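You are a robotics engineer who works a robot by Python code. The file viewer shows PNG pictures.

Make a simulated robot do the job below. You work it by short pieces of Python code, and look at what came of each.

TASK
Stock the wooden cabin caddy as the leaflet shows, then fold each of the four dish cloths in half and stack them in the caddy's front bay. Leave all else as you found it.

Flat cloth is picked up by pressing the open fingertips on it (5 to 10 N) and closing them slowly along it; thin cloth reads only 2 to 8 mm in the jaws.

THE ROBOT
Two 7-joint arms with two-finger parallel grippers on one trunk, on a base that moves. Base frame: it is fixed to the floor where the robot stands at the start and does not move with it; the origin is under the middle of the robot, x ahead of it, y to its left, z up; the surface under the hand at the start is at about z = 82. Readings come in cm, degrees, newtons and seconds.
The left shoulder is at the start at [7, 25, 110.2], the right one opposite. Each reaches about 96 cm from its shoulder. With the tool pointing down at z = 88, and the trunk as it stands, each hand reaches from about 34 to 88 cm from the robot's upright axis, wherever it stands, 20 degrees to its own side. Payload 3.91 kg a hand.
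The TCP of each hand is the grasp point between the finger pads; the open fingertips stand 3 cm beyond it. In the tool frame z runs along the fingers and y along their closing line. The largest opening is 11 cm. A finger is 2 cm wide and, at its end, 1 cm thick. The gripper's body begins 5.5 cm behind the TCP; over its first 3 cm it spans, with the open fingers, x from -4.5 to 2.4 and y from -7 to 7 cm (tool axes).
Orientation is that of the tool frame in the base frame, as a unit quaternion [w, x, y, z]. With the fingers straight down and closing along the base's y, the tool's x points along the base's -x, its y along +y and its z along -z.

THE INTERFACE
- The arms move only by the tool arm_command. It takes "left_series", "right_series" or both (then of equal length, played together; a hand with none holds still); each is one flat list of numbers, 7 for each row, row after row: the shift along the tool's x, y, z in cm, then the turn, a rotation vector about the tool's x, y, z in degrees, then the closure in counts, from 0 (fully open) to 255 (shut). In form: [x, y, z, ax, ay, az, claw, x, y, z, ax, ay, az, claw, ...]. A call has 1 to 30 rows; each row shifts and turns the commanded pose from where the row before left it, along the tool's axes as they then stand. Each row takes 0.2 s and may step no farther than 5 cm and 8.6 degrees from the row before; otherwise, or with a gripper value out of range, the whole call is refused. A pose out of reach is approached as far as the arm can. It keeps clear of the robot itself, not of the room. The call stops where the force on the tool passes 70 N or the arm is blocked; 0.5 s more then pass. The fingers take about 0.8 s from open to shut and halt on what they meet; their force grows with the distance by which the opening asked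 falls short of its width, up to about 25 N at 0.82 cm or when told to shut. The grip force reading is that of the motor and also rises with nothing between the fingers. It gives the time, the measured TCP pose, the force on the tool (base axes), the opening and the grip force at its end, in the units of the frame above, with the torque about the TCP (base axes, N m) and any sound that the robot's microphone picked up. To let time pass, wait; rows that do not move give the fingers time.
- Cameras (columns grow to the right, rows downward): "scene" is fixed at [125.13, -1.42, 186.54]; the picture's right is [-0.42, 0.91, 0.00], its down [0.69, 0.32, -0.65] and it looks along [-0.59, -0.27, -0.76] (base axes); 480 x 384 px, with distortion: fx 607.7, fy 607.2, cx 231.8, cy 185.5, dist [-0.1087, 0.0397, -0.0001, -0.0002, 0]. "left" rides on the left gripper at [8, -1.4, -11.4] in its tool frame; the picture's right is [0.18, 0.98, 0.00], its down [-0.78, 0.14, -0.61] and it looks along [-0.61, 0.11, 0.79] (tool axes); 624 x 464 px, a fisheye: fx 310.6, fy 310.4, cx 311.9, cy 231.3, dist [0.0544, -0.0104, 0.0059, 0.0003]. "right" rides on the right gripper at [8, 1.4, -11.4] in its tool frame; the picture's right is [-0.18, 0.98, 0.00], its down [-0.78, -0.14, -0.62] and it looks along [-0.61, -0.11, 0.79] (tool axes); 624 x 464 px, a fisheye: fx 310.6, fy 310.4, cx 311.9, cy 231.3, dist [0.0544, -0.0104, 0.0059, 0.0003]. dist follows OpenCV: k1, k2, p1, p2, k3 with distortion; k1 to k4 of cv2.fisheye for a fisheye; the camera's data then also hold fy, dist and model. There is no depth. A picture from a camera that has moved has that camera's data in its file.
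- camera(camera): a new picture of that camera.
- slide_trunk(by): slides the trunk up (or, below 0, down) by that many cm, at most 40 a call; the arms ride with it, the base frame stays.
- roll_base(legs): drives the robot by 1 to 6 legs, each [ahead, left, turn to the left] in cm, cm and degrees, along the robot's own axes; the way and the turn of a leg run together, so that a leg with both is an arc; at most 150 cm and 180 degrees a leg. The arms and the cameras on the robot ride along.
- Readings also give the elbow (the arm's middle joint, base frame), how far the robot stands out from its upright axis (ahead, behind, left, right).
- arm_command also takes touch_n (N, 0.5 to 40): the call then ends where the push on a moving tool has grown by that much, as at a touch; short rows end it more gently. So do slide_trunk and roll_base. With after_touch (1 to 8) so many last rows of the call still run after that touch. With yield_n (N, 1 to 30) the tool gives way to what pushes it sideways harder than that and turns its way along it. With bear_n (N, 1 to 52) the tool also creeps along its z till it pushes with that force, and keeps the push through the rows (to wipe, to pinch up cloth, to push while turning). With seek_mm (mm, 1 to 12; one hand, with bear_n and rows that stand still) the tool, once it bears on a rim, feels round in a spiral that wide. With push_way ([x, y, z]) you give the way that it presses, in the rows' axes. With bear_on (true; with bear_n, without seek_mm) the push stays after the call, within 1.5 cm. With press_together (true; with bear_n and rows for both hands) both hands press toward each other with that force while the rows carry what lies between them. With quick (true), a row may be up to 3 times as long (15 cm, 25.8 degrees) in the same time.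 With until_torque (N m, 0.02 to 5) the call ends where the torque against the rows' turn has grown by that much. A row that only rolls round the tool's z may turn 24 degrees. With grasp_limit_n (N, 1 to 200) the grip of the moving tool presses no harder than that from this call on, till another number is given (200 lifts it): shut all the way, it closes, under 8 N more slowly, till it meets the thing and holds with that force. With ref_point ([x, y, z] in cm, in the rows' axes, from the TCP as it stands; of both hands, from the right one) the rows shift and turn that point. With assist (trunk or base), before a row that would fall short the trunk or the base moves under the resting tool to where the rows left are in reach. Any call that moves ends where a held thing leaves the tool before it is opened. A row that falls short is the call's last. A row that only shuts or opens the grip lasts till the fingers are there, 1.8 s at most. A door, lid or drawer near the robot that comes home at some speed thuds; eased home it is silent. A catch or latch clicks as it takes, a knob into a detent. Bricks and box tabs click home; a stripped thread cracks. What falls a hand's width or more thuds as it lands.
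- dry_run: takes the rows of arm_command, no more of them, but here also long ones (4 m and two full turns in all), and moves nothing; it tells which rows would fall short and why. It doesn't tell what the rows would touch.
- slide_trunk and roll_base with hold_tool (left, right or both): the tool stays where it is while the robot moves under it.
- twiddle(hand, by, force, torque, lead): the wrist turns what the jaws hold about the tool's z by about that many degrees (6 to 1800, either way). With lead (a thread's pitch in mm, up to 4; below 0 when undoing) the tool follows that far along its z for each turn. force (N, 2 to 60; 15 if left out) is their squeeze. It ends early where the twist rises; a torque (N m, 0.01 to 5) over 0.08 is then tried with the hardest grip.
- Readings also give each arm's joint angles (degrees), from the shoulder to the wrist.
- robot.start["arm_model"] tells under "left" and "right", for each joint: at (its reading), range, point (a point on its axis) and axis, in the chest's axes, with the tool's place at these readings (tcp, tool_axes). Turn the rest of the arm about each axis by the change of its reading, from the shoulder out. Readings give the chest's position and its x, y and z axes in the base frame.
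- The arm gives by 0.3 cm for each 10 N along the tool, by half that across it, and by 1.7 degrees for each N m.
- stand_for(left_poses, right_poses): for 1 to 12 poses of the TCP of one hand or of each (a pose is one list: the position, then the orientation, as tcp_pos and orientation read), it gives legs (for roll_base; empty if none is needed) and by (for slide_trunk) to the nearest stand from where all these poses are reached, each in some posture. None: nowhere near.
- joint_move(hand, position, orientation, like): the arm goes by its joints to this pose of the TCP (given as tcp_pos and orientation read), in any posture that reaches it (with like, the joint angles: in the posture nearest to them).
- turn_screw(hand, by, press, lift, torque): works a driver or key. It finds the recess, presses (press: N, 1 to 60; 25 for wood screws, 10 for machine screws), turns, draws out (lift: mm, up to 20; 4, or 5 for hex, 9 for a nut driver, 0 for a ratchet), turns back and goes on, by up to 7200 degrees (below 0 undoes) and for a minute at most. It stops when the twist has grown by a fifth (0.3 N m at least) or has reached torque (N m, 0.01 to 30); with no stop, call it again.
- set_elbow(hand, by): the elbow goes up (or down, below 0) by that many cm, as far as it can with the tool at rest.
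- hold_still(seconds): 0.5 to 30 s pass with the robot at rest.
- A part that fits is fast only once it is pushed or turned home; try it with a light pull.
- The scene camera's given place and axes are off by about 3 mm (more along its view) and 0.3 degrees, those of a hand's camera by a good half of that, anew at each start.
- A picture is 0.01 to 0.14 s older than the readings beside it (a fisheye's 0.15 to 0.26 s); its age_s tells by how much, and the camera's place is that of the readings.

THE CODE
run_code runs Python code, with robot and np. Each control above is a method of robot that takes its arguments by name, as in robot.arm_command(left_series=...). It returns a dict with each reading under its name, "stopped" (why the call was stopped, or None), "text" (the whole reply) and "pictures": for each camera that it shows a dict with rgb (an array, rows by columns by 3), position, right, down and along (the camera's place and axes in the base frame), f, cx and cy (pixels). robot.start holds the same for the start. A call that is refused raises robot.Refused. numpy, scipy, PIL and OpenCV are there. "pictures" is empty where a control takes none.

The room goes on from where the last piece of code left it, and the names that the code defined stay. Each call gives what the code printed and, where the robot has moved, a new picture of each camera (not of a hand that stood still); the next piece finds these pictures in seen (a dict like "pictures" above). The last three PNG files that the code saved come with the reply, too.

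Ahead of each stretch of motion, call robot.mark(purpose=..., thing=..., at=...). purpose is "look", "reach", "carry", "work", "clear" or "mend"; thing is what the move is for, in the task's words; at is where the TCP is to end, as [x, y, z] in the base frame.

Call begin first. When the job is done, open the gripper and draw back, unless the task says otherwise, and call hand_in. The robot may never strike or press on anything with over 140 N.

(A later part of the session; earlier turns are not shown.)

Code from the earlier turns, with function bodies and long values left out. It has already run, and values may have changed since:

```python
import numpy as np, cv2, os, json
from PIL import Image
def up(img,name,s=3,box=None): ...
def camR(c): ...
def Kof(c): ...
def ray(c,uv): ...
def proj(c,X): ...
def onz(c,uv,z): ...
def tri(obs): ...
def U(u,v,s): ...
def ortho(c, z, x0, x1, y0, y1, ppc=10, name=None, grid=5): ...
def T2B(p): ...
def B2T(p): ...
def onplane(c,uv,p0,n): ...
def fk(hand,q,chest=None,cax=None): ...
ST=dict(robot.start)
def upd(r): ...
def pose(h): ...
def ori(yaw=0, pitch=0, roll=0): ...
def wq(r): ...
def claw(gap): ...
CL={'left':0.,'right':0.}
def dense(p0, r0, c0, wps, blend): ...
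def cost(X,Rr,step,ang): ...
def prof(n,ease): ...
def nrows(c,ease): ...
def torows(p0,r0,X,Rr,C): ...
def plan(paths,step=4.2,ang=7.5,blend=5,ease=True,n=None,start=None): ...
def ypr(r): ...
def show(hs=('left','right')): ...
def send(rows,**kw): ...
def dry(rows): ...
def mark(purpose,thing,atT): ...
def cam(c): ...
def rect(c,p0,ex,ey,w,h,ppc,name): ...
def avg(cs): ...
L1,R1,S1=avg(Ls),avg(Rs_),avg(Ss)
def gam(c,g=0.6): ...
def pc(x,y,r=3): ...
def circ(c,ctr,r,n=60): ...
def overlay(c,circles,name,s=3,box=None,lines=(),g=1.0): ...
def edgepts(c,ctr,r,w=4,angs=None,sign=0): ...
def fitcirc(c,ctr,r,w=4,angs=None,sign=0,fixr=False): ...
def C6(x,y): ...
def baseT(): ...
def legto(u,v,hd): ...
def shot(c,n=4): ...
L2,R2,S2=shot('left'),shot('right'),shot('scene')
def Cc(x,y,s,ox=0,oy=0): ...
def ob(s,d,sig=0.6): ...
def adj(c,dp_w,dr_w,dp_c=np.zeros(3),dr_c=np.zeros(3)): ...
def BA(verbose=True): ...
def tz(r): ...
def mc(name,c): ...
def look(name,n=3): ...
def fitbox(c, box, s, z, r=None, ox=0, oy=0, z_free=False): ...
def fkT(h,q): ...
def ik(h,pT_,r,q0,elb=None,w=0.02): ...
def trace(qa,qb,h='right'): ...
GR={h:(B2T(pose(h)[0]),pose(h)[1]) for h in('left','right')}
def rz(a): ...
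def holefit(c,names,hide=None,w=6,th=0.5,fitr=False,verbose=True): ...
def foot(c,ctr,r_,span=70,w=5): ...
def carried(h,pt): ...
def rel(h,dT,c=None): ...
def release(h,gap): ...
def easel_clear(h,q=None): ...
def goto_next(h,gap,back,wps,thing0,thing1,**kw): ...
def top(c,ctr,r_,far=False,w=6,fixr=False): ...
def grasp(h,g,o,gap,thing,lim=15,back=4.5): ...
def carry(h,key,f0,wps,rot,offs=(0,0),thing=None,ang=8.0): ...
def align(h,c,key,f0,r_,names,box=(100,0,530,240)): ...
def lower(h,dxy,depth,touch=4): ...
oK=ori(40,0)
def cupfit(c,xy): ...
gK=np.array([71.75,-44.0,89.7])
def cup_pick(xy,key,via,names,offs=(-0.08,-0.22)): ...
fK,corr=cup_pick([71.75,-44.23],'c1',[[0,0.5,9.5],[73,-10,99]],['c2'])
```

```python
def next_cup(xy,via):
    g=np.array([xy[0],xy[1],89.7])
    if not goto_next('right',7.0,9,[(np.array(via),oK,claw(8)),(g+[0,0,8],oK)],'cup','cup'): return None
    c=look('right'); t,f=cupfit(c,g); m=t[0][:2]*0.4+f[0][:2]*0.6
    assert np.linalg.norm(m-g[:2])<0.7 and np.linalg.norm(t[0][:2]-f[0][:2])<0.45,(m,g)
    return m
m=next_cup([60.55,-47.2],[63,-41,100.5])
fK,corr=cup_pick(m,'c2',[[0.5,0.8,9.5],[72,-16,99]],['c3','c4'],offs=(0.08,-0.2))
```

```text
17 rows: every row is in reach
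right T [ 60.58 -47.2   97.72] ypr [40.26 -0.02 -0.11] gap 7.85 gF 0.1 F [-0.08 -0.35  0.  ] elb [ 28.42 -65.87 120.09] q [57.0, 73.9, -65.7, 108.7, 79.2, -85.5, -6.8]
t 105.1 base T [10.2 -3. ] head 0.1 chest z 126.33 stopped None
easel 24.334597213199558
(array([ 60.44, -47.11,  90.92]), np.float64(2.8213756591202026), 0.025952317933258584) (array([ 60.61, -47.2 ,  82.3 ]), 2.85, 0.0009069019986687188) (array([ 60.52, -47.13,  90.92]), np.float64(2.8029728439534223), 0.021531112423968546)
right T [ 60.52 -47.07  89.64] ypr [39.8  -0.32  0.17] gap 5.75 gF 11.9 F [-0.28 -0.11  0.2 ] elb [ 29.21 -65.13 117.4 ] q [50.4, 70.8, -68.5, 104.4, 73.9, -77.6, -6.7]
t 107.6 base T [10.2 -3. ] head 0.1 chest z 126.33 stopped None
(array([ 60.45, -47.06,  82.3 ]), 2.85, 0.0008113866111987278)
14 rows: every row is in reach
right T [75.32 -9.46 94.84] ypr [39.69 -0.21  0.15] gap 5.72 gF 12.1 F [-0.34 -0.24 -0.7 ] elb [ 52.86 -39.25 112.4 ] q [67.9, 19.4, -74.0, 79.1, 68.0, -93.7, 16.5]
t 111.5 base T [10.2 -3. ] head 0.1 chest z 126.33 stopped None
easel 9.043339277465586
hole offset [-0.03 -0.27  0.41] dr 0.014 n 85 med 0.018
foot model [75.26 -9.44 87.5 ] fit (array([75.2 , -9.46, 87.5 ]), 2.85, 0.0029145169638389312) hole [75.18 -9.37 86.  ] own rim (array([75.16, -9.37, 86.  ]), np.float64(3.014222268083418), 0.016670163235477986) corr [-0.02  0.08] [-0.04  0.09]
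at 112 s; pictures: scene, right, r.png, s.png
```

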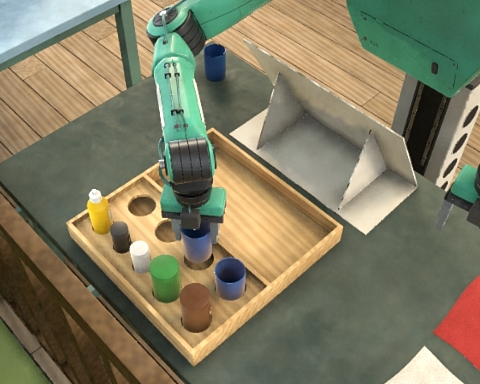

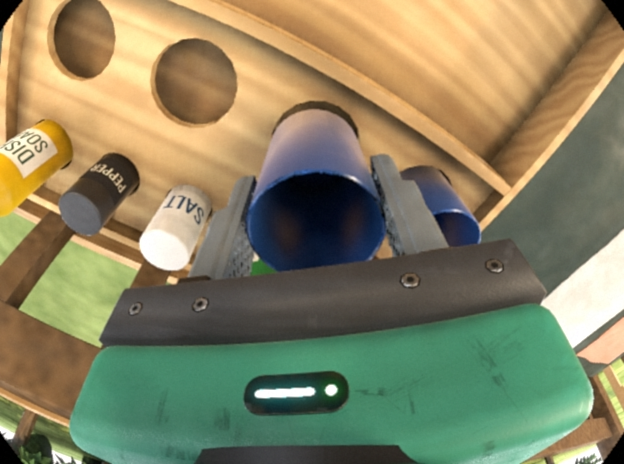

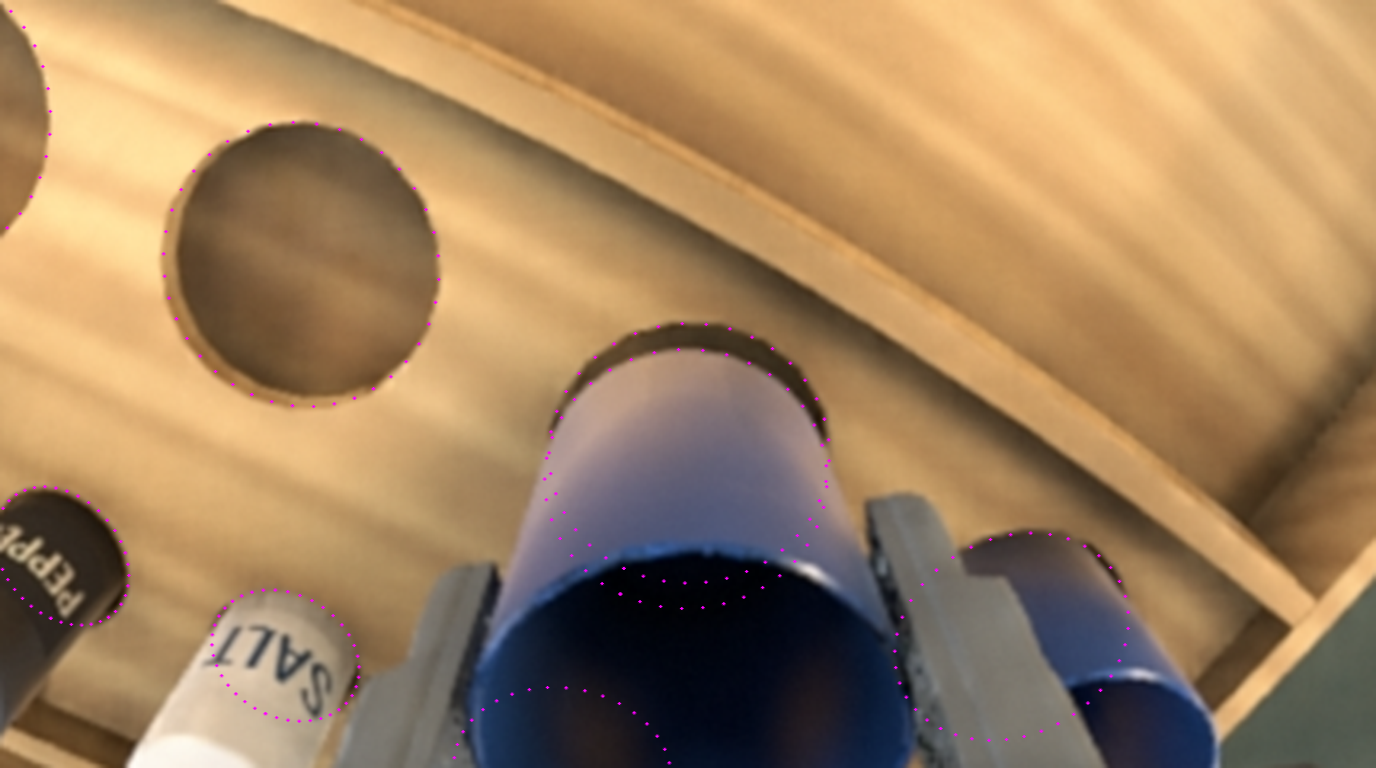

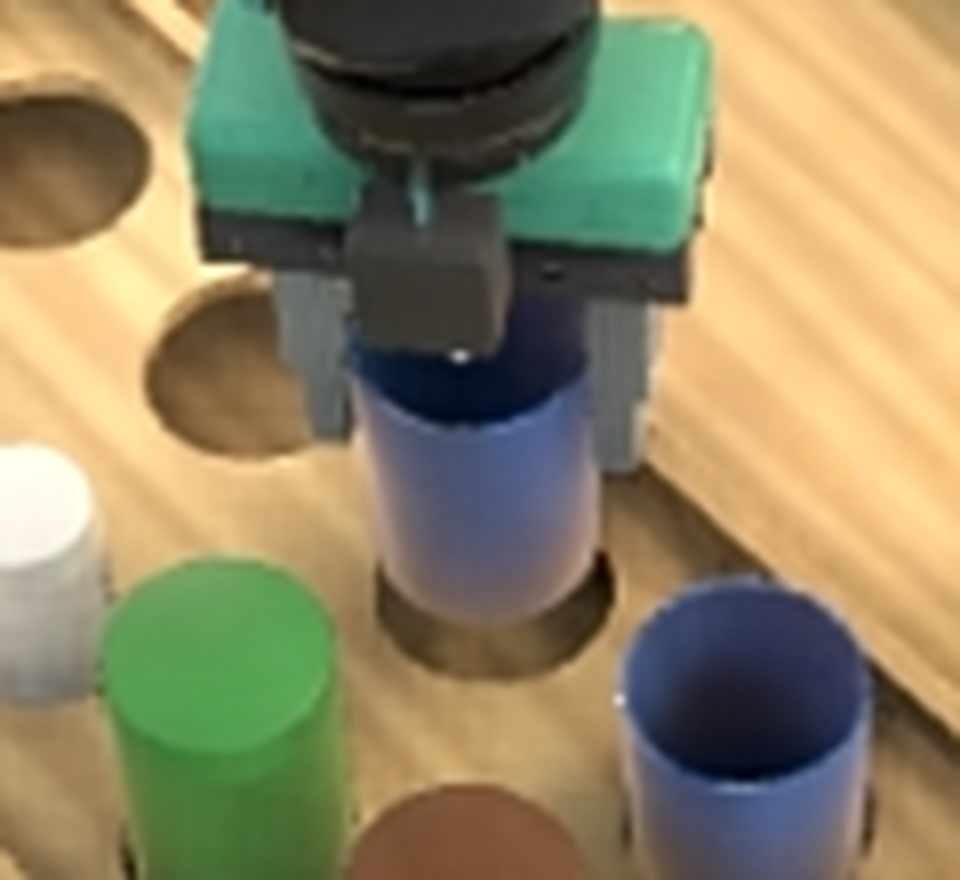

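```python
mark('carry','cup',[75.3,-9.35,90.5])
r=lower('right',[-0.03,0.12],4.9); show(['right']); z=carried('right',fK)[2]; print('foot',z,'easel',easel_clear('right'))
assert z<83.6
m=next_cup([43.5,-56.3],[49,-50,100.5])
fK,corr=cup_pick(m,'c3',[[1,0.8,9.5],[70,-25,99]],['c4'],offs=(0.03,-0.2))
```

```text
STOP: stopped in row 13 (right hand): the force on the tool changed by as much as was asked; the commanded pose now lies on the row's line, as far along as the tool got
right T [75.26 -9.29 90.51] ypr [39.8  -0.23  0.04] gap 5.72 gF 11.5 F [-0.11 -0.26  0.1 ] elb [ 52.2  -38.67 110.39] q [64.8, 18.5, -75.1, 76.4, 65.4, -90.3, 15.2]
t 114.6 base T [10.2 -3. ] head 0.1 chest z 126.33 stopped stopped in row 13 (right hand): the force on the tool changed by as much as was asked; the commanded pose now lies on the row's line, as far along as the tool got
foot 83.16982351507815 easel 7.491155290675394
18 rows: every row is in reach
right T [ 43.53 -56.35  97.48] ypr [39.92  0.19  0.43] gap 7.93 gF 0.1 F [-0.26 -0.43 -0.3 ] elb [ 11.43 -67.18 132.1 ] q [49.7, 104.4, -73.9, 123.7, 85.2, -65.4, -18.0]
t 119.5 base T [10.19 -3.  ] head 0.1 chest z 126.41 stopped None
easel 23.718344337975584
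(array([ 43.33, -56.37,  90.92]), np.float64(2.808137860166478), 0.024210097777282114) (array([ 43.51, -56.44,  82.3 ]), 2.85, 0.002159452096912151) (array([ 43.4 , -56.37,  90.92]), np.float64(2.7762932802839635), 0.031429479836174945)
right T [ 43.5  -56.36  89.7 ] ypr [40.03  0.19 -0.26] gap 5.64 gF 12.4 F [ 0.61 -0.19  2.1 ] elb [ 14.68 -67.84 129.61] q [44.1, 98.5, -79.5, 119.4, 76.8, -56.3, -14.2]
t 121.9 base T [10.2 -3. ] head 0.1 chest z 126.41 stopped None
(array([ 43.45, -56.41,  82.3 ]), 2.85, 0.012509491464057998)
16 rows: every row is in reach
right T [ 75.18 -18.44  94.51] ypr [40.26  0.09 -0.13] gap 5.62 gF 11.8 F [-0.37 -0.15 -0.8 ] elb [ 49.81 -45.94 111.99] q [65.2, 29.6, -70.9, 84.4, 67.7, -93.6, 10.4]
t 126.1 base T [10.2 -3. ] head 0.1 chest z 126.4 stopped None
easel 11.2775348944232
hole offset [-0.01 -0.24  0.34] dr 0.025 n 56 med 0.018
foot model [ 75.11 -18.49  87.11] fit (array([ 75.12, -18.5 ,  87.11]), 2.85, 0.0146934753942487) hole [ 75.17 -18.55  85.93] own rim (array([ 75.15, -18.55,  85.93]), np.float64(3.024700432282134), 0.002123980862749786) corr [ 0.06 -0.05] [ 0.04 -0.04]
at 126 s; pictures: scene, right, r.png, s.png
```

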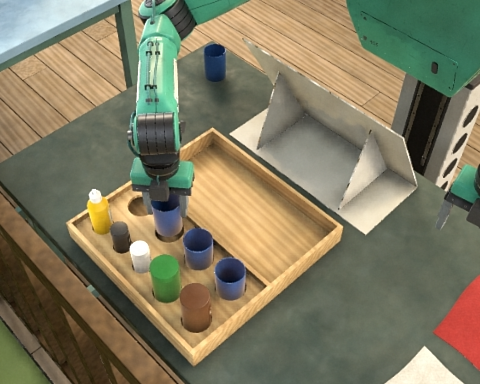

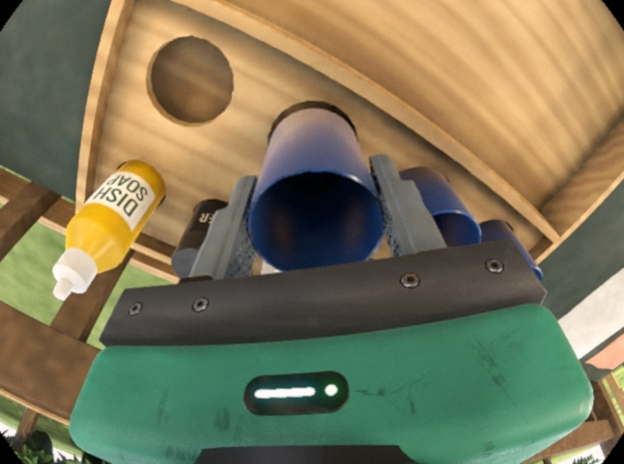

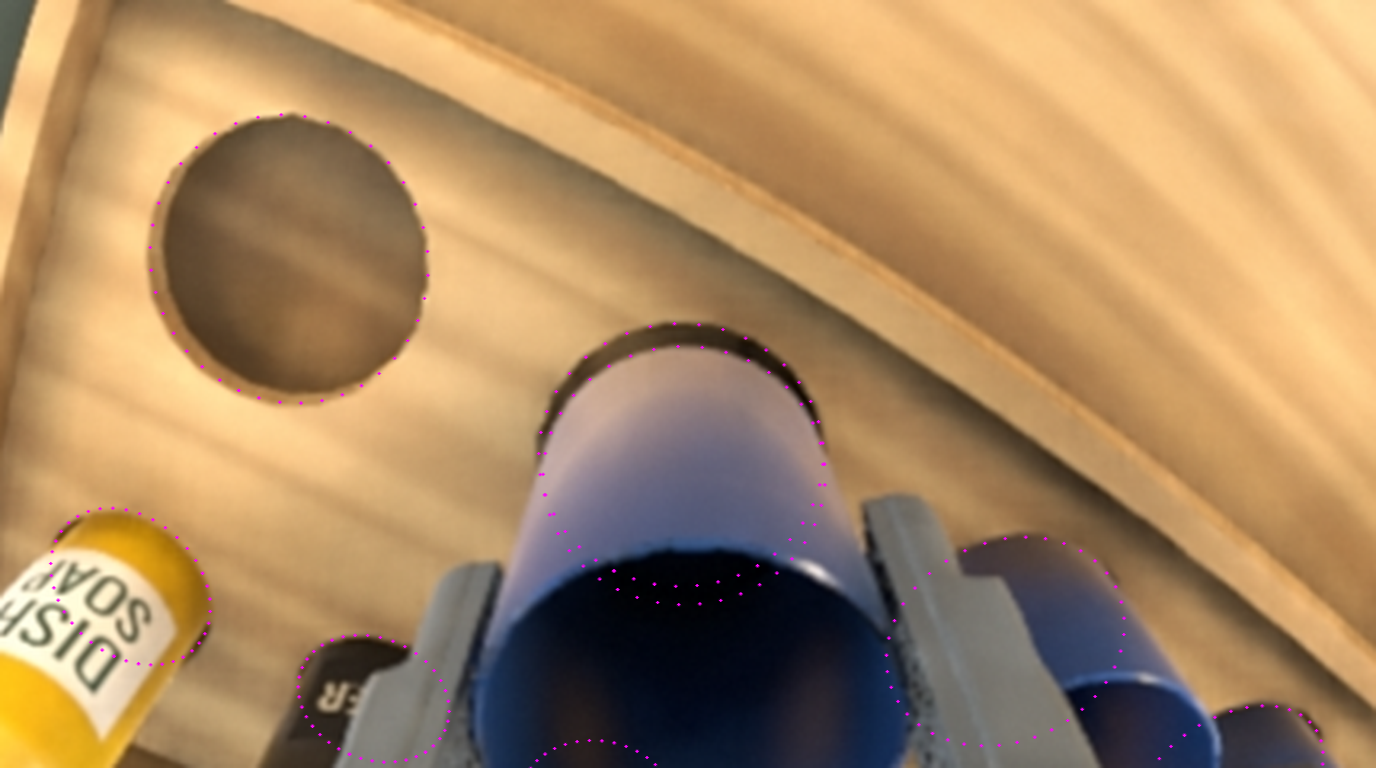

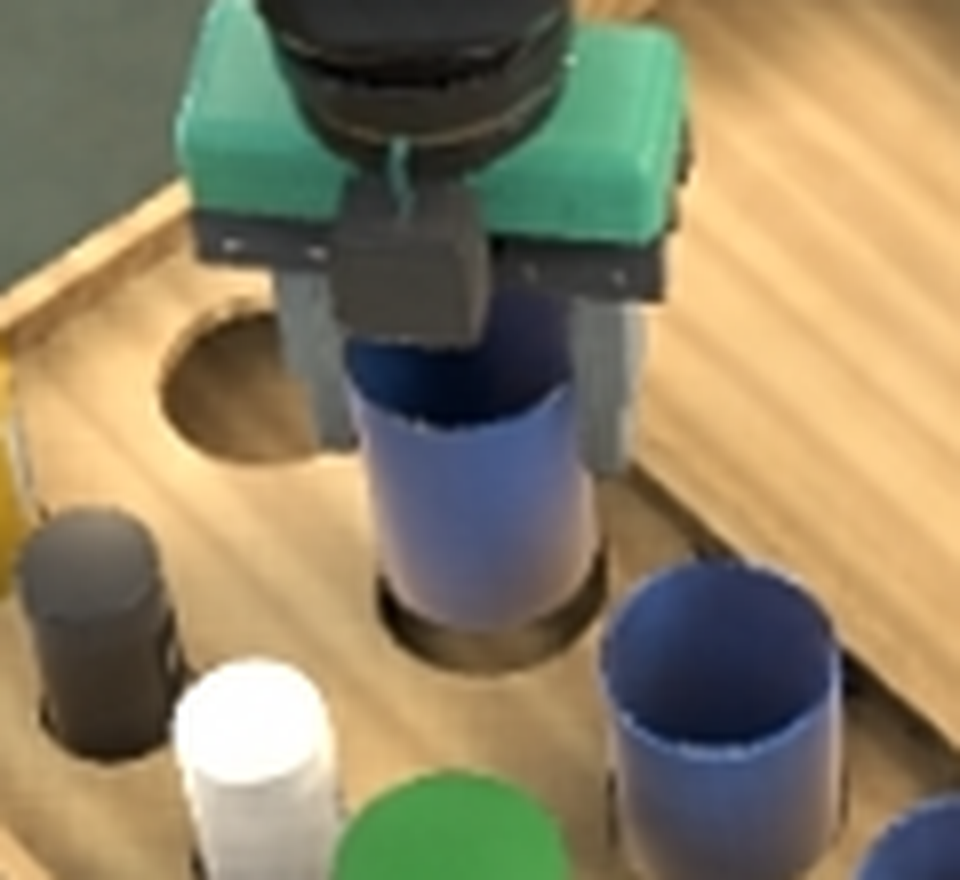

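```python
mark('carry','cup',[75.22,-18.45,90.5])
r=lower('right',[0.05,0.0],4.6); show(['right']); z=carried('right',fK)[2]; print('foot',z,'easel',easel_clear('right'))
assert z<83.6
m=next_cup([32.0,-51.7],[44,-50,100.5])
fK,corr=cup_pick(m,'c4',[[2,-0.5,9],[48,-48,99],[71,-33,99]],[],offs=(0.03,-0.2))
```

```text
STOP: stopped in row 12 (right hand): the force on the tool changed by as much as was asked; the commanded pose now lies on the row's line, as far along as the tool got
right T [ 75.29 -18.42  90.64] ypr [40.26  0.09 -0.13] gap 5.62 gF 11.7 F [-0.45  0.04 -0.1 ] elb [ 49.35 -45.39 110.39] q [62.5, 28.7, -71.8, 81.8, 65.5, -90.3, 9.1]
t 128.9 base T [10.2 -3. ] head 0.1 chest z 126.39 stopped stopped in row 12 (right hand): the force on the tool changed by as much as was asked; the commanded pose now lies on the row's line, as far along as the tool got
foot 83.24012876661284 easel 10.189820274744406
18 rows: every row is in reach
right T [ 31.86 -51.63  97.82] ypr [40.03 -0.11  0.02] gap 7.93 gF 0.0 F [-0.45  0.04  0.1 ] elb [  4.97 -63.92 139.3 ] q [44.5, 119.2, -82.1, 141.4, 76.2, -53.5, -11.4]
t 133.8 base T [10.2 -3. ] head 0.1 chest z 126.41 stopped None
easel 18.962732770529858
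(array([ 31.65, -51.71,  90.92]), np.float64(2.7858037405647096), 0.03175776479892889) (array([ 31.86, -51.82,  82.3 ]), 2.85, 0.0006584830707221379) (array([ 31.73, -51.72,  90.92]), np.float64(2.7664619099331524), 0.033263844202158666)
right T [ 31.8  -51.86  89.64] ypr [40.14  0.08 -0.24] gap 5.77 gF 12.0 F [ 0.   0.  -0.1] elb [  9.6  -66.4  134.81] q [41.5, 109.4, -91.7, 135.5, 61.4, -46.5, -2.3]
t 136.4 base T [10.2 -3. ] head 0.1 chest z 126.31 stopped None
(array([ 31.86, -51.81,  82.3 ]), 2.85, 0.0013349301207621345)
16 rows: every row is in reach
right T [ 75.21 -27.84  94.54] ypr [39.8   0.21 -0.15] gap 5.75 gF 11.9 F [-0.26  0.11 -0.7 ] elb [ 46.37 -51.69 112.89] q [63.8, 39.2, -68.6, 86.0, 69.5, -92.2, 3.1]
t 140.0 base T [10.19 -3.  ] head 0.1 chest z 126.37 stopped None
easel 14.948946713455651
hole offset [-0.01 -0.12  0.09] dr 0.04 n 22 med 0.01
foot model [ 75.27 -27.77  87.2 ] fit (array([ 75.25, -27.79,  87.2 ]), 2.85, 0.0005018512184649104) hole [ 75.12 -27.67  85.68] own rim (array([ 75.12, -27.67,  85.68]), np.float64(3.0404645421121654), 0.015305359244729644) corr [-0.13  0.12] [-0.14  0.12]
at 140 s; pictures: scene, right, r.png, s.png
```

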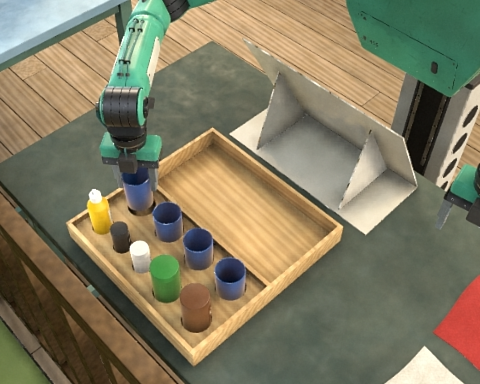

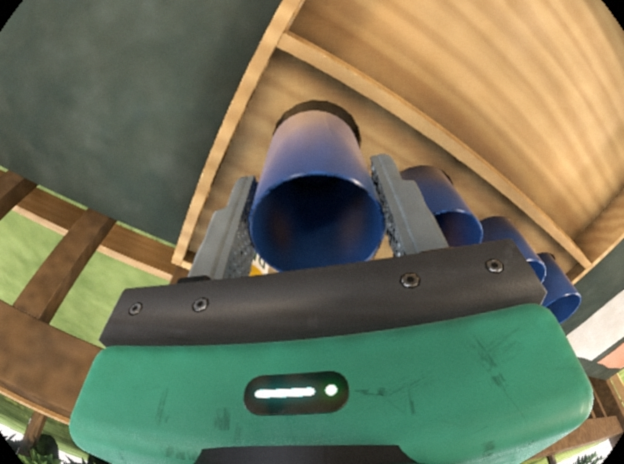

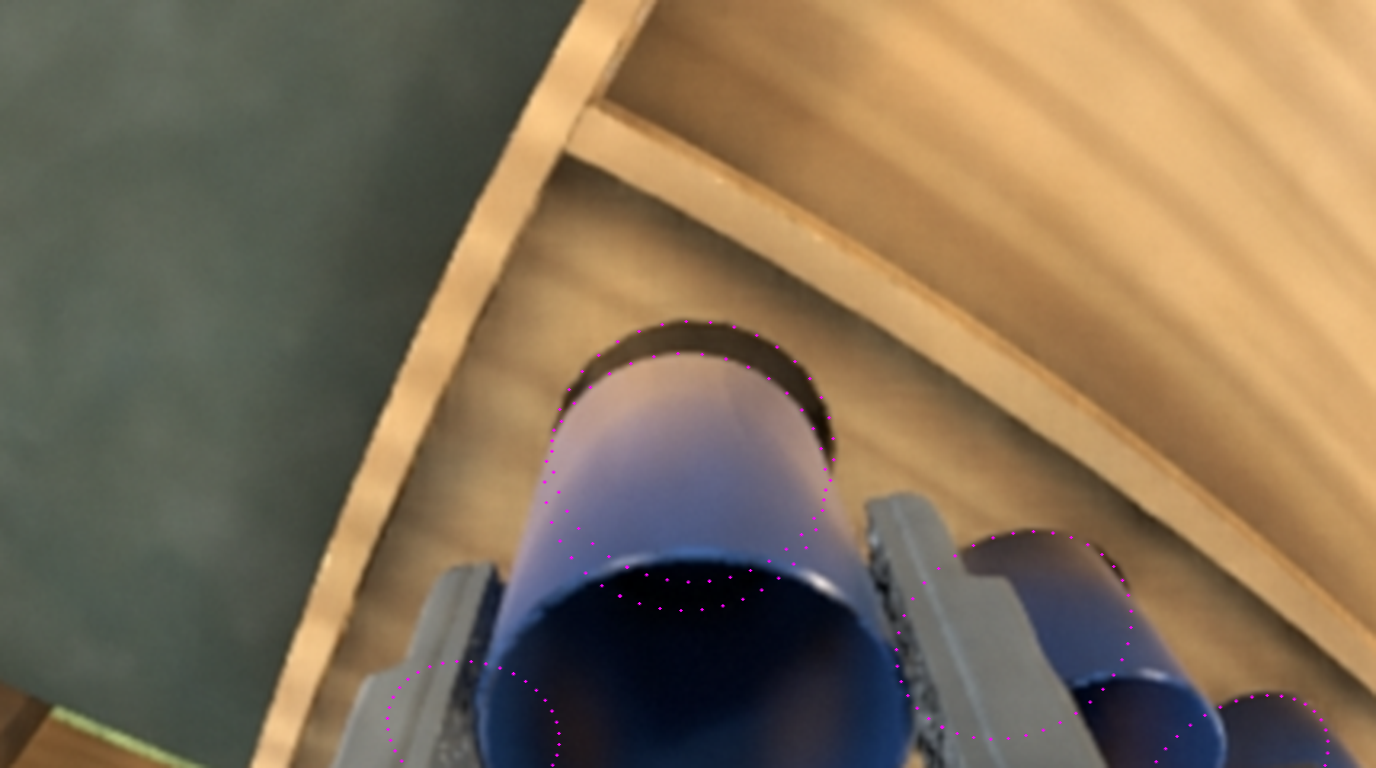

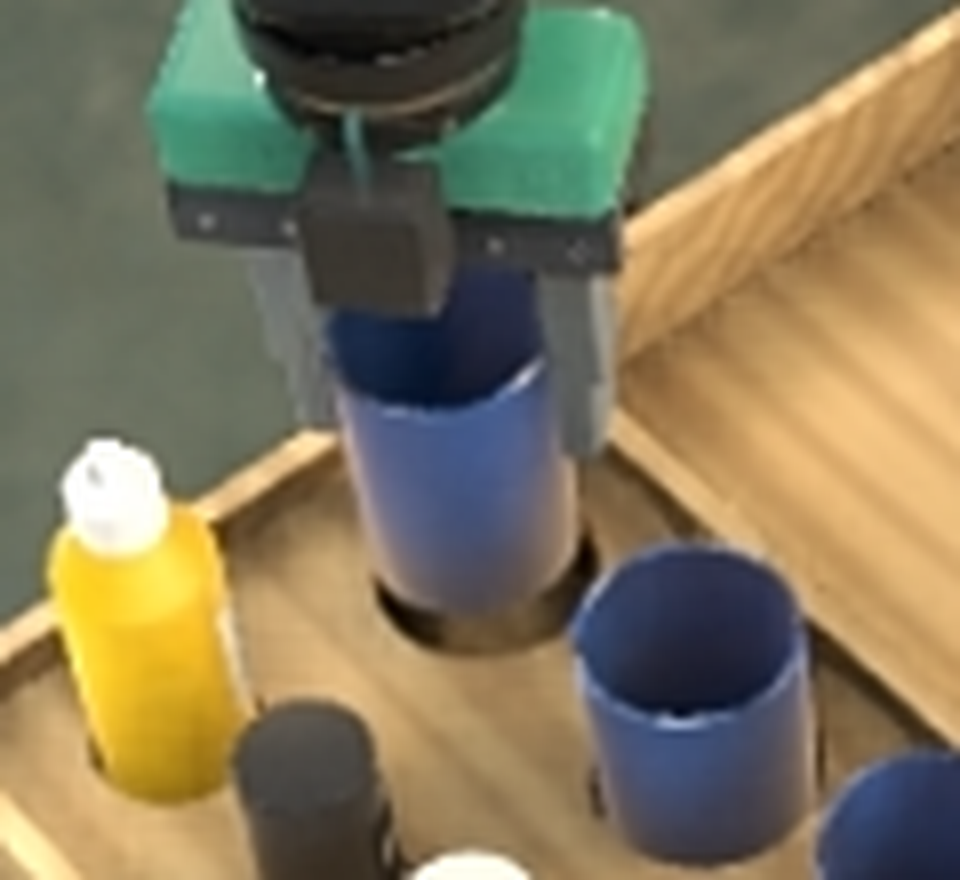

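```python
mark('carry','cup',[75.05,-27.75,90.5])
r=lower('right',[-0.16,0.10],4.7); show(); z=carried('right',fK)[2]; print('foot',z,'easel',easel_clear('right'))
def orthoT(c,z,u0,u1,v0,v1,ppc=14,name=None,grid=5,g=1.0,marks=()):
    us=np.arange(u1,u0,-1/ppc); vs=np.arange(v1,v0,-1/ppc); V,Uu=np.meshgrid(vs,us)
    uv=proj(c,T2B(np.stack([Uu.ravel(),V.ravel(),np.full(V.size,z)],1))).astype(np.float32)
    src=(255*(c['rgb']/255.)**g).astype(np.uint8)
    im=np.ascontiguousarray(cv2.remap(src,uv[:,0].reshape(V.shape),uv[:,1].reshape(V.shape),cv2.INTER_CUBIC))
    ov=im.copy()
    gu=np.arange(np.ceil(u0/grid)*grid,u1,grid); gv=np.arange(np.ceil(v0/grid)*grid,v1,grid)
    for x in gu: r=int(round((u1-x)*ppc)); cv2.line(ov,(0,r),(im.shape[1],r),(0,255,255),1)
    for y in gv: r=int(round((v1-y)*ppc)); cv2.line(ov,(r,0),(r,im.shape[0]),(0,255,255),1)
    im=cv2.addWeighted(im,0.75,ov,0.25,0)
    for x in gu: cv2.putText(im,'%g'%x,(2,int(round((u1-x)*ppc))-2),0,0.45,(0,255,255),1)
    for y in gv: cv2.putText(im,'%g'%y,(int(round((v1-y)*ppc))+2,13),0,0.45,(0,255,255),1)
    for m in marks: cv2.drawMarker(im,(int(round((v1-m[1])*ppc)),int(round((u1-m[0])*ppc))),(255,0,255),cv2.MARKER_CROSS,10,1)
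    if name: Image.fromarray(im).save(name)
    return im
L6=look('left')
orthoT(L6,82.5,18,96,20,100,13,'l.png'); orthoT(mc('left',L2),82.5,35,96,20,100,13,'l2.png'); orthoT(mc('left',L1),82.5,15,70,20,100,13,'l1.png');
```

```text
STOP: stopped in row 11 (right hand): the force on the tool changed by as much as was asked; the commanded pose now lies on the row's line, as far along as the tool got
left T [ 50.06  30.11 109.99] ypr [9.68 0.11 0.01] gap 9.05 gF 0.0 F [-0.39  0.17  0.4 ] elb [ 28.19  60.22 130.59] q [113.2, 74.9, -110.2, 134.0, -84.5, 87.5, -112.6]
right T [ 75.07 -27.78  90.65] ypr [39.8   0.21 -0.15] gap 5.75 gF 12.1 F [-0.2   0.24 -0.4 ] elb [ 45.97 -51.21 111.18] q [60.9, 38.4, -69.4, 84.1, 67.4, -88.8, 2.2]
t 142.8 base T [10.2 -3. ] head 0.1 chest z 126.36 stopped stopped in row 11 (right hand): the force on the tool changed by as much as was asked; the commanded pose now lies on the row's line, as far along as the tool got
foot 83.31020647685331 easel 14.166820570247777
at 143 s; pictures: scene, right, l.png, l2.png, l1.png
```

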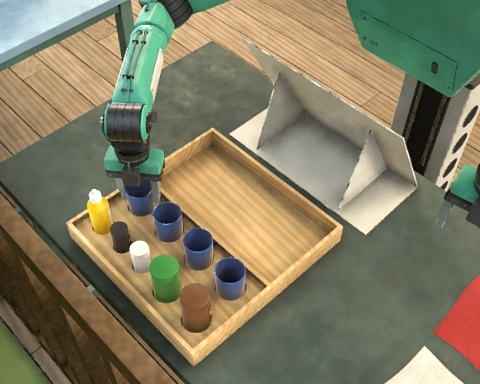

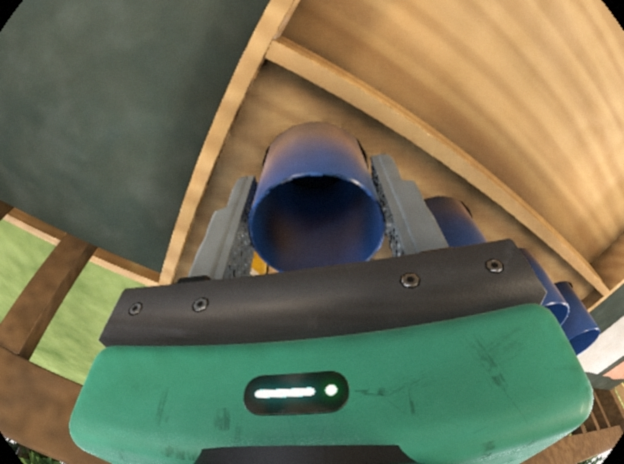

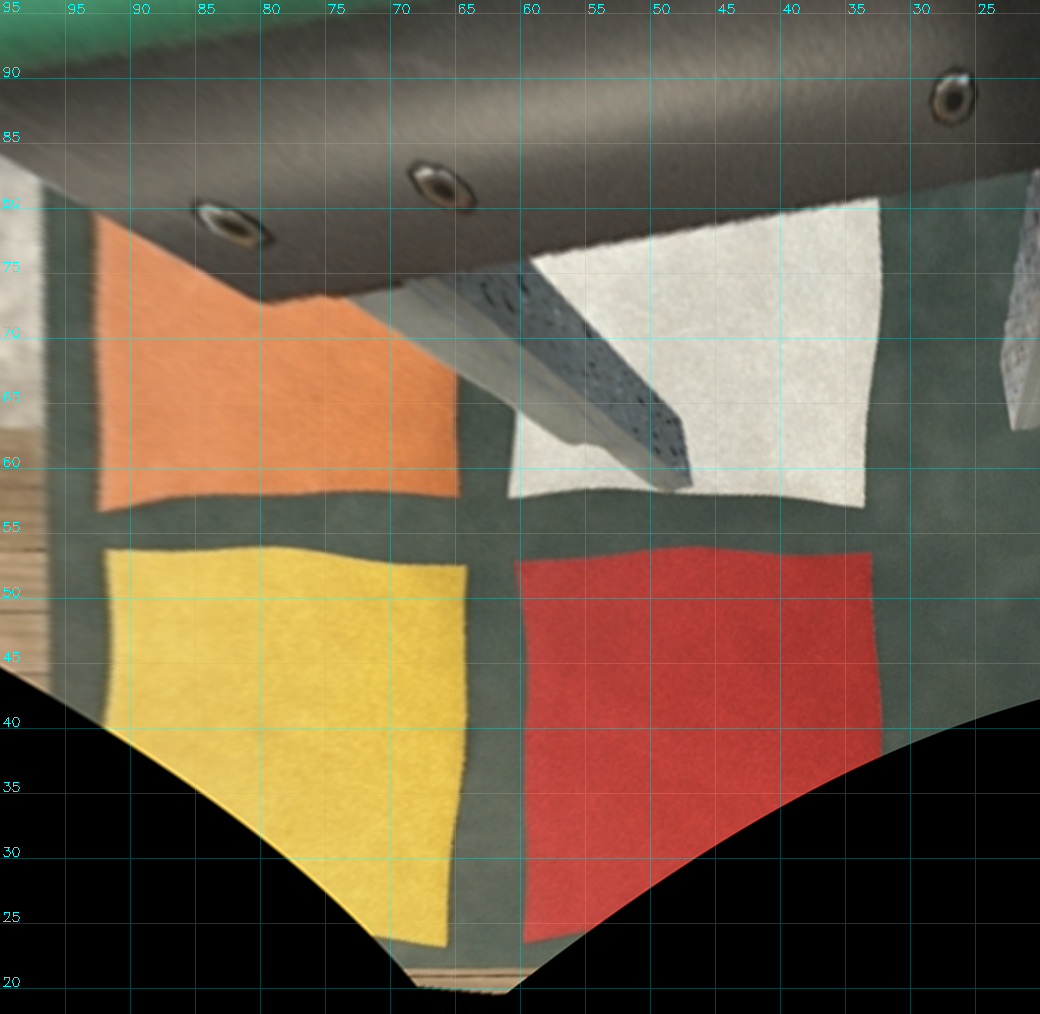

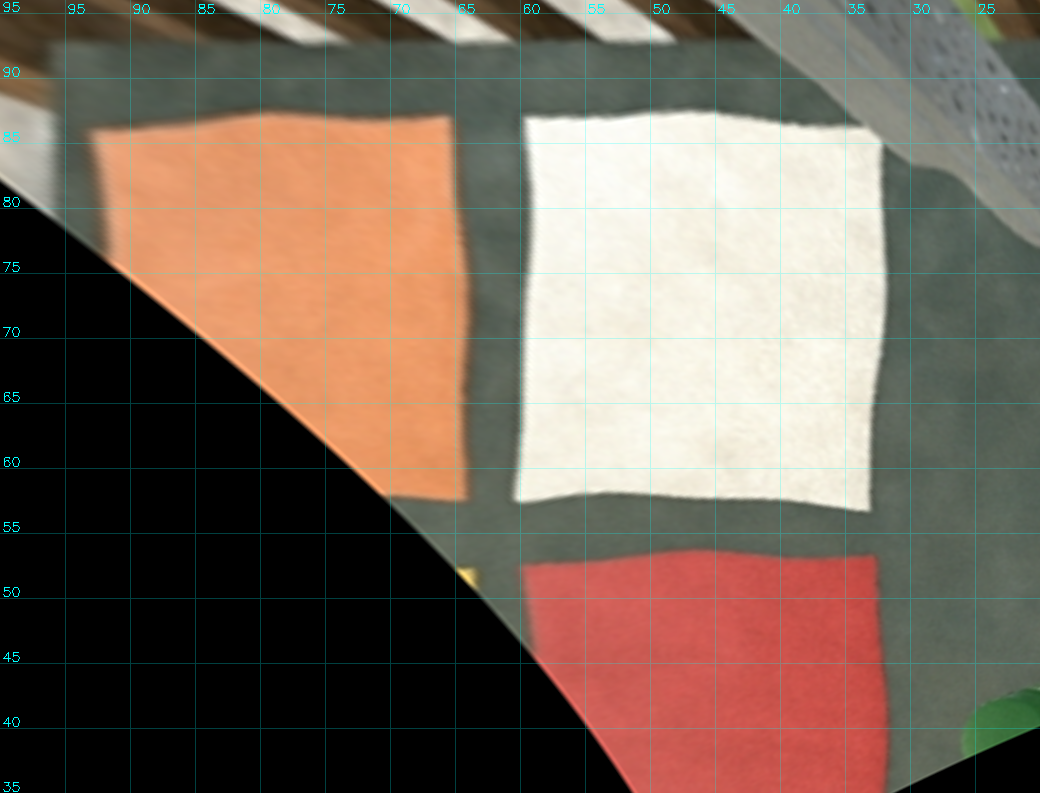

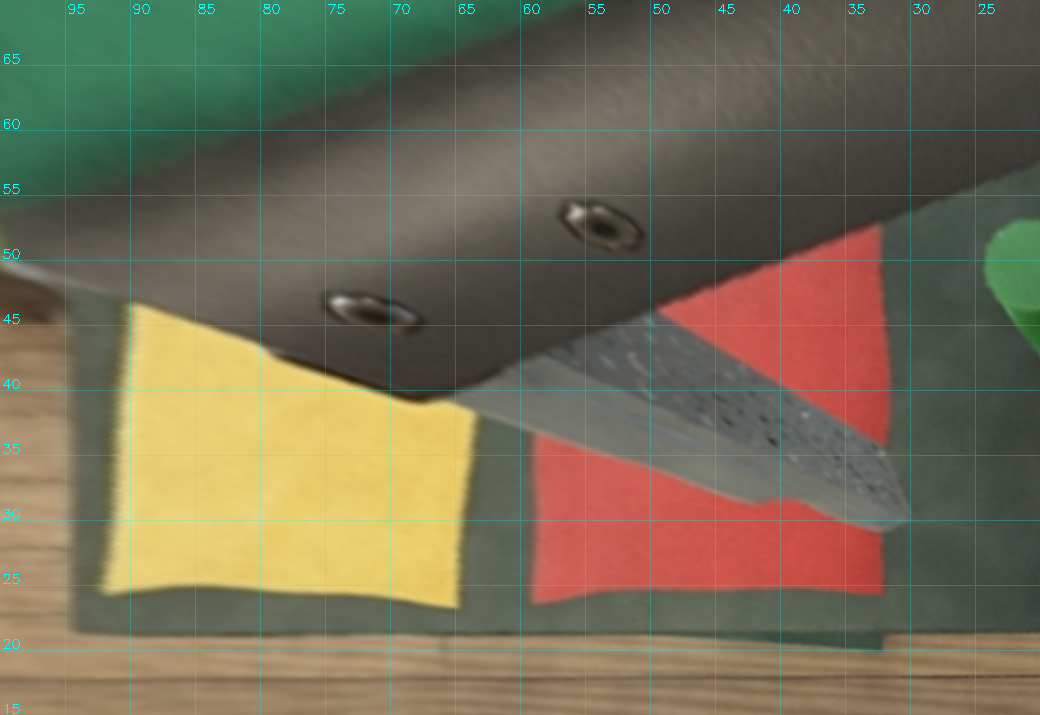

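```python
oF=ori(90,0); HW=11.1
p,o=pose('right'); p=B2T(p); u0,v0,_=baseT()
old=CL['right']; CL['right']=claw(7.0)
rows=plan({'right':[(p+[0,0,10],o),([66,v0-HW,104],oF,claw(5.5))],'left':[([60,22,108],ori(55,0),claw(7)),([66,v0+HW,104],oF,claw(5.5))]}); CL['right']=old
rows['right']=[[0,0,0,0,0,0,claw(7.0)]]+rows['right']; rows['left']=[[0,0,0,0,0,0,CL['left']]]+rows['left']
d=dry(rows)
if 'every row is in reach' in d['text']:
    mark('clear','cup',[66,v0-HW,104]); send(rows,grasp_limit_n=200); show(); print(easel_clear('left'),easel_clear('right'))
    Lb,Rb=look('left'),look('right')
    orthoT(Rb,87.15,40,95,-40,15,18,'r.png'); up(shot('scene')['rgb'],'s.png',3)
```

```text
14 rows: every row is in reach
left T [ 66.02   8.01 103.99] ypr [90.06 -0.19  0.13] gap 5.43 gF 0.1 F [0.06 0.13 0.3 ] elb [ 51.54  41.02 132.71] q [101.3, 30.8, -109.2, 103.7, -83.6, 74.7, -19.7]
right T [ 66.05 -14.05 104.01] ypr [90.15 -0.44  0.16] gap 5.64 gF 0.1 F [-0.34 -0.24  0.  ] elb [ 50.65 -47.01 115.81] q [71.3, 31.3, -70.8, 104.0, 76.4, -102.8, -21.3]
t 146.5 base T [10.2 -3. ] head 0.1 chest z 126.35 stopped None
25.181894166168227 13.655356145574286
at 147 s; pictures: scene, right, left, r.png, s.png
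```

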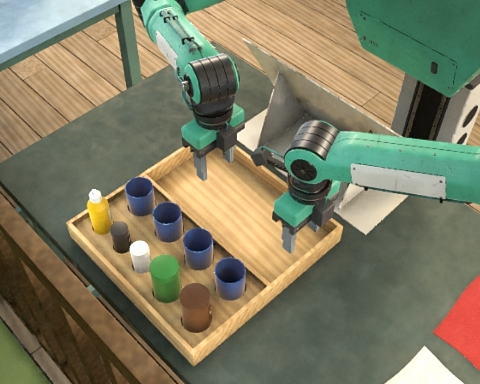

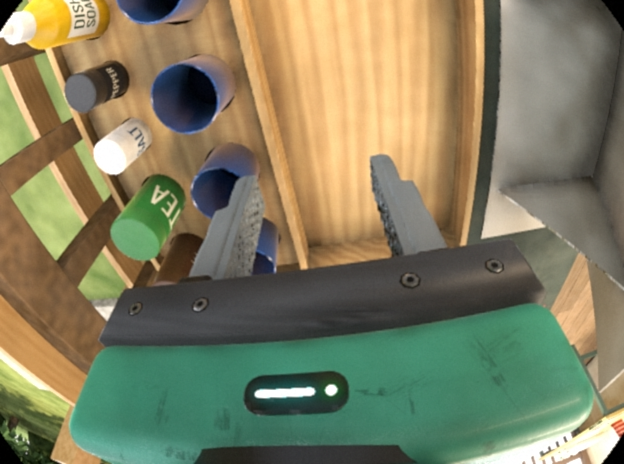

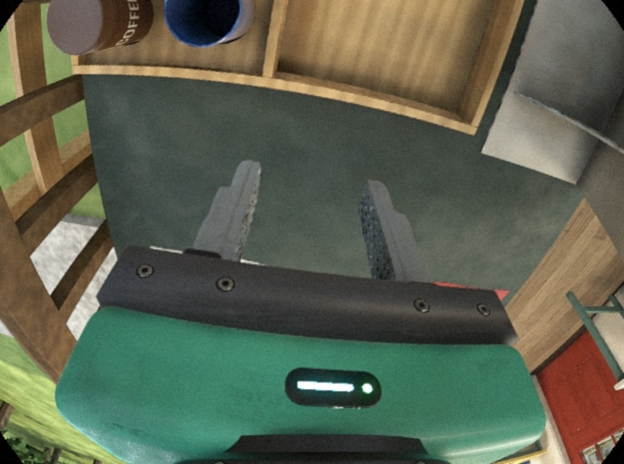

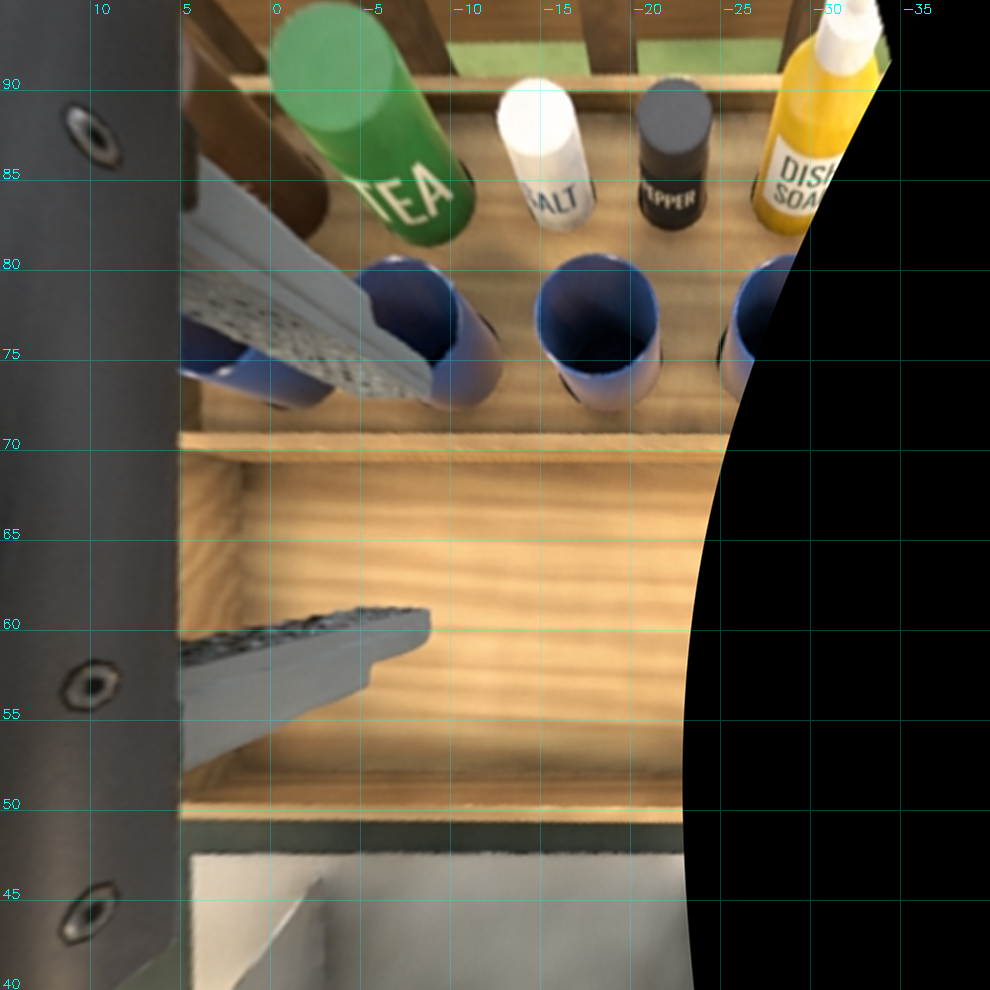

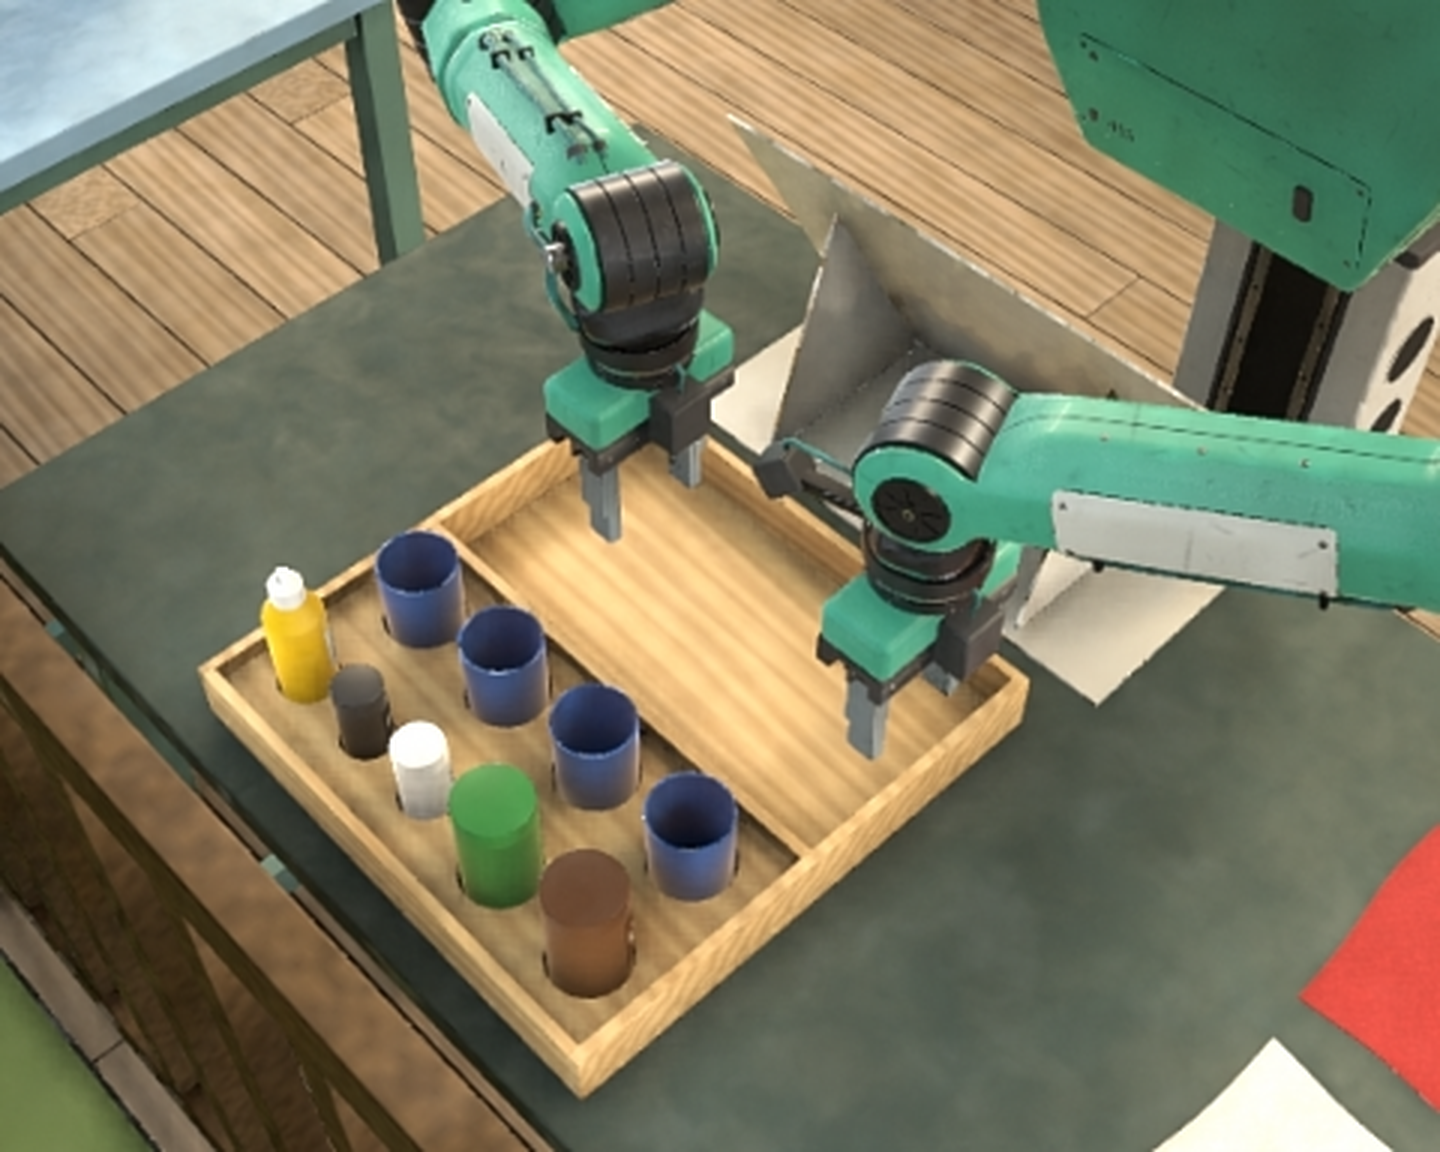

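```python
mark('reach','white dish cloth',[66,35.4,104])
upd(robot.set_elbow(hand='right',by=14)); show(['right'])
def sweep_clear(h):
    pts,_=fkT(h,ST[h+'_joint angles']); A=np.concatenate([np.linspace(pts[i],pts[i+1],15) for i in (1,2,3,4,5,6)])
    s=np.linspace(0,1,30); Bd=np.c_[25.3+15.3*s,82.5+25.8*s]
    return float(np.linalg.norm(A[:,None,[0,2]]-Bd[None],axis=2).min())
print(sweep_clear('left'),sweep_clear('right'))
assert sweep_clear('right')>11
upd(robot.roll_base(legs=[legto(10.2,46.5,0)])); show()
Lb,Rb=look('left'),look('right')
orthoT(Rb,82.5,45,95,20,70,18,'r.png'); orthoT(Lb,82.5,45,95,45,100,18,'l.png');
```

```text
right T [ 66.09 -14.08 103.98] ypr [90.15 -0.35  0.1 ] gap 5.64 gF 0.0 F [-0.19 -0.07  0.2 ] elb [ 51.65 -47.91 128.79] q [95.1, 32.9, -100.7, 104.1, 91.9, -81.4, -19.2]
t 148.0 base T [10.2 -3. ] head 0.1 chest z 126.1 stopped None
22.074274274726477 19.674725273353946
left T [ 66.21  56.42 104.  ] ypr [89.33 -0.1   0.06] gap 5.43 gF 0.1 F [-0.11 -0.26  0.3 ] elb [ 51.96  89.59 132.98] q [102.2, 30.6, -110.0, 103.8, -82.8, 74.2, -19.9]
right T [ 66.02  34.34 103.96] ypr [89.48 -0.1   0.06] gap 5.64 gF 0.0 F [-0.45  0.04  0.  ] elb [ 51.27   0.75 128.79] q [94.9, 33.0, -100.6, 104.1, 91.9, -81.4, -19.2]
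t 151.0 base T [10.27 46.2 ] head -0.5 chest z 126.13 stopped None
at 151 s; pictures: scene, right, left, r.png, l.png
```

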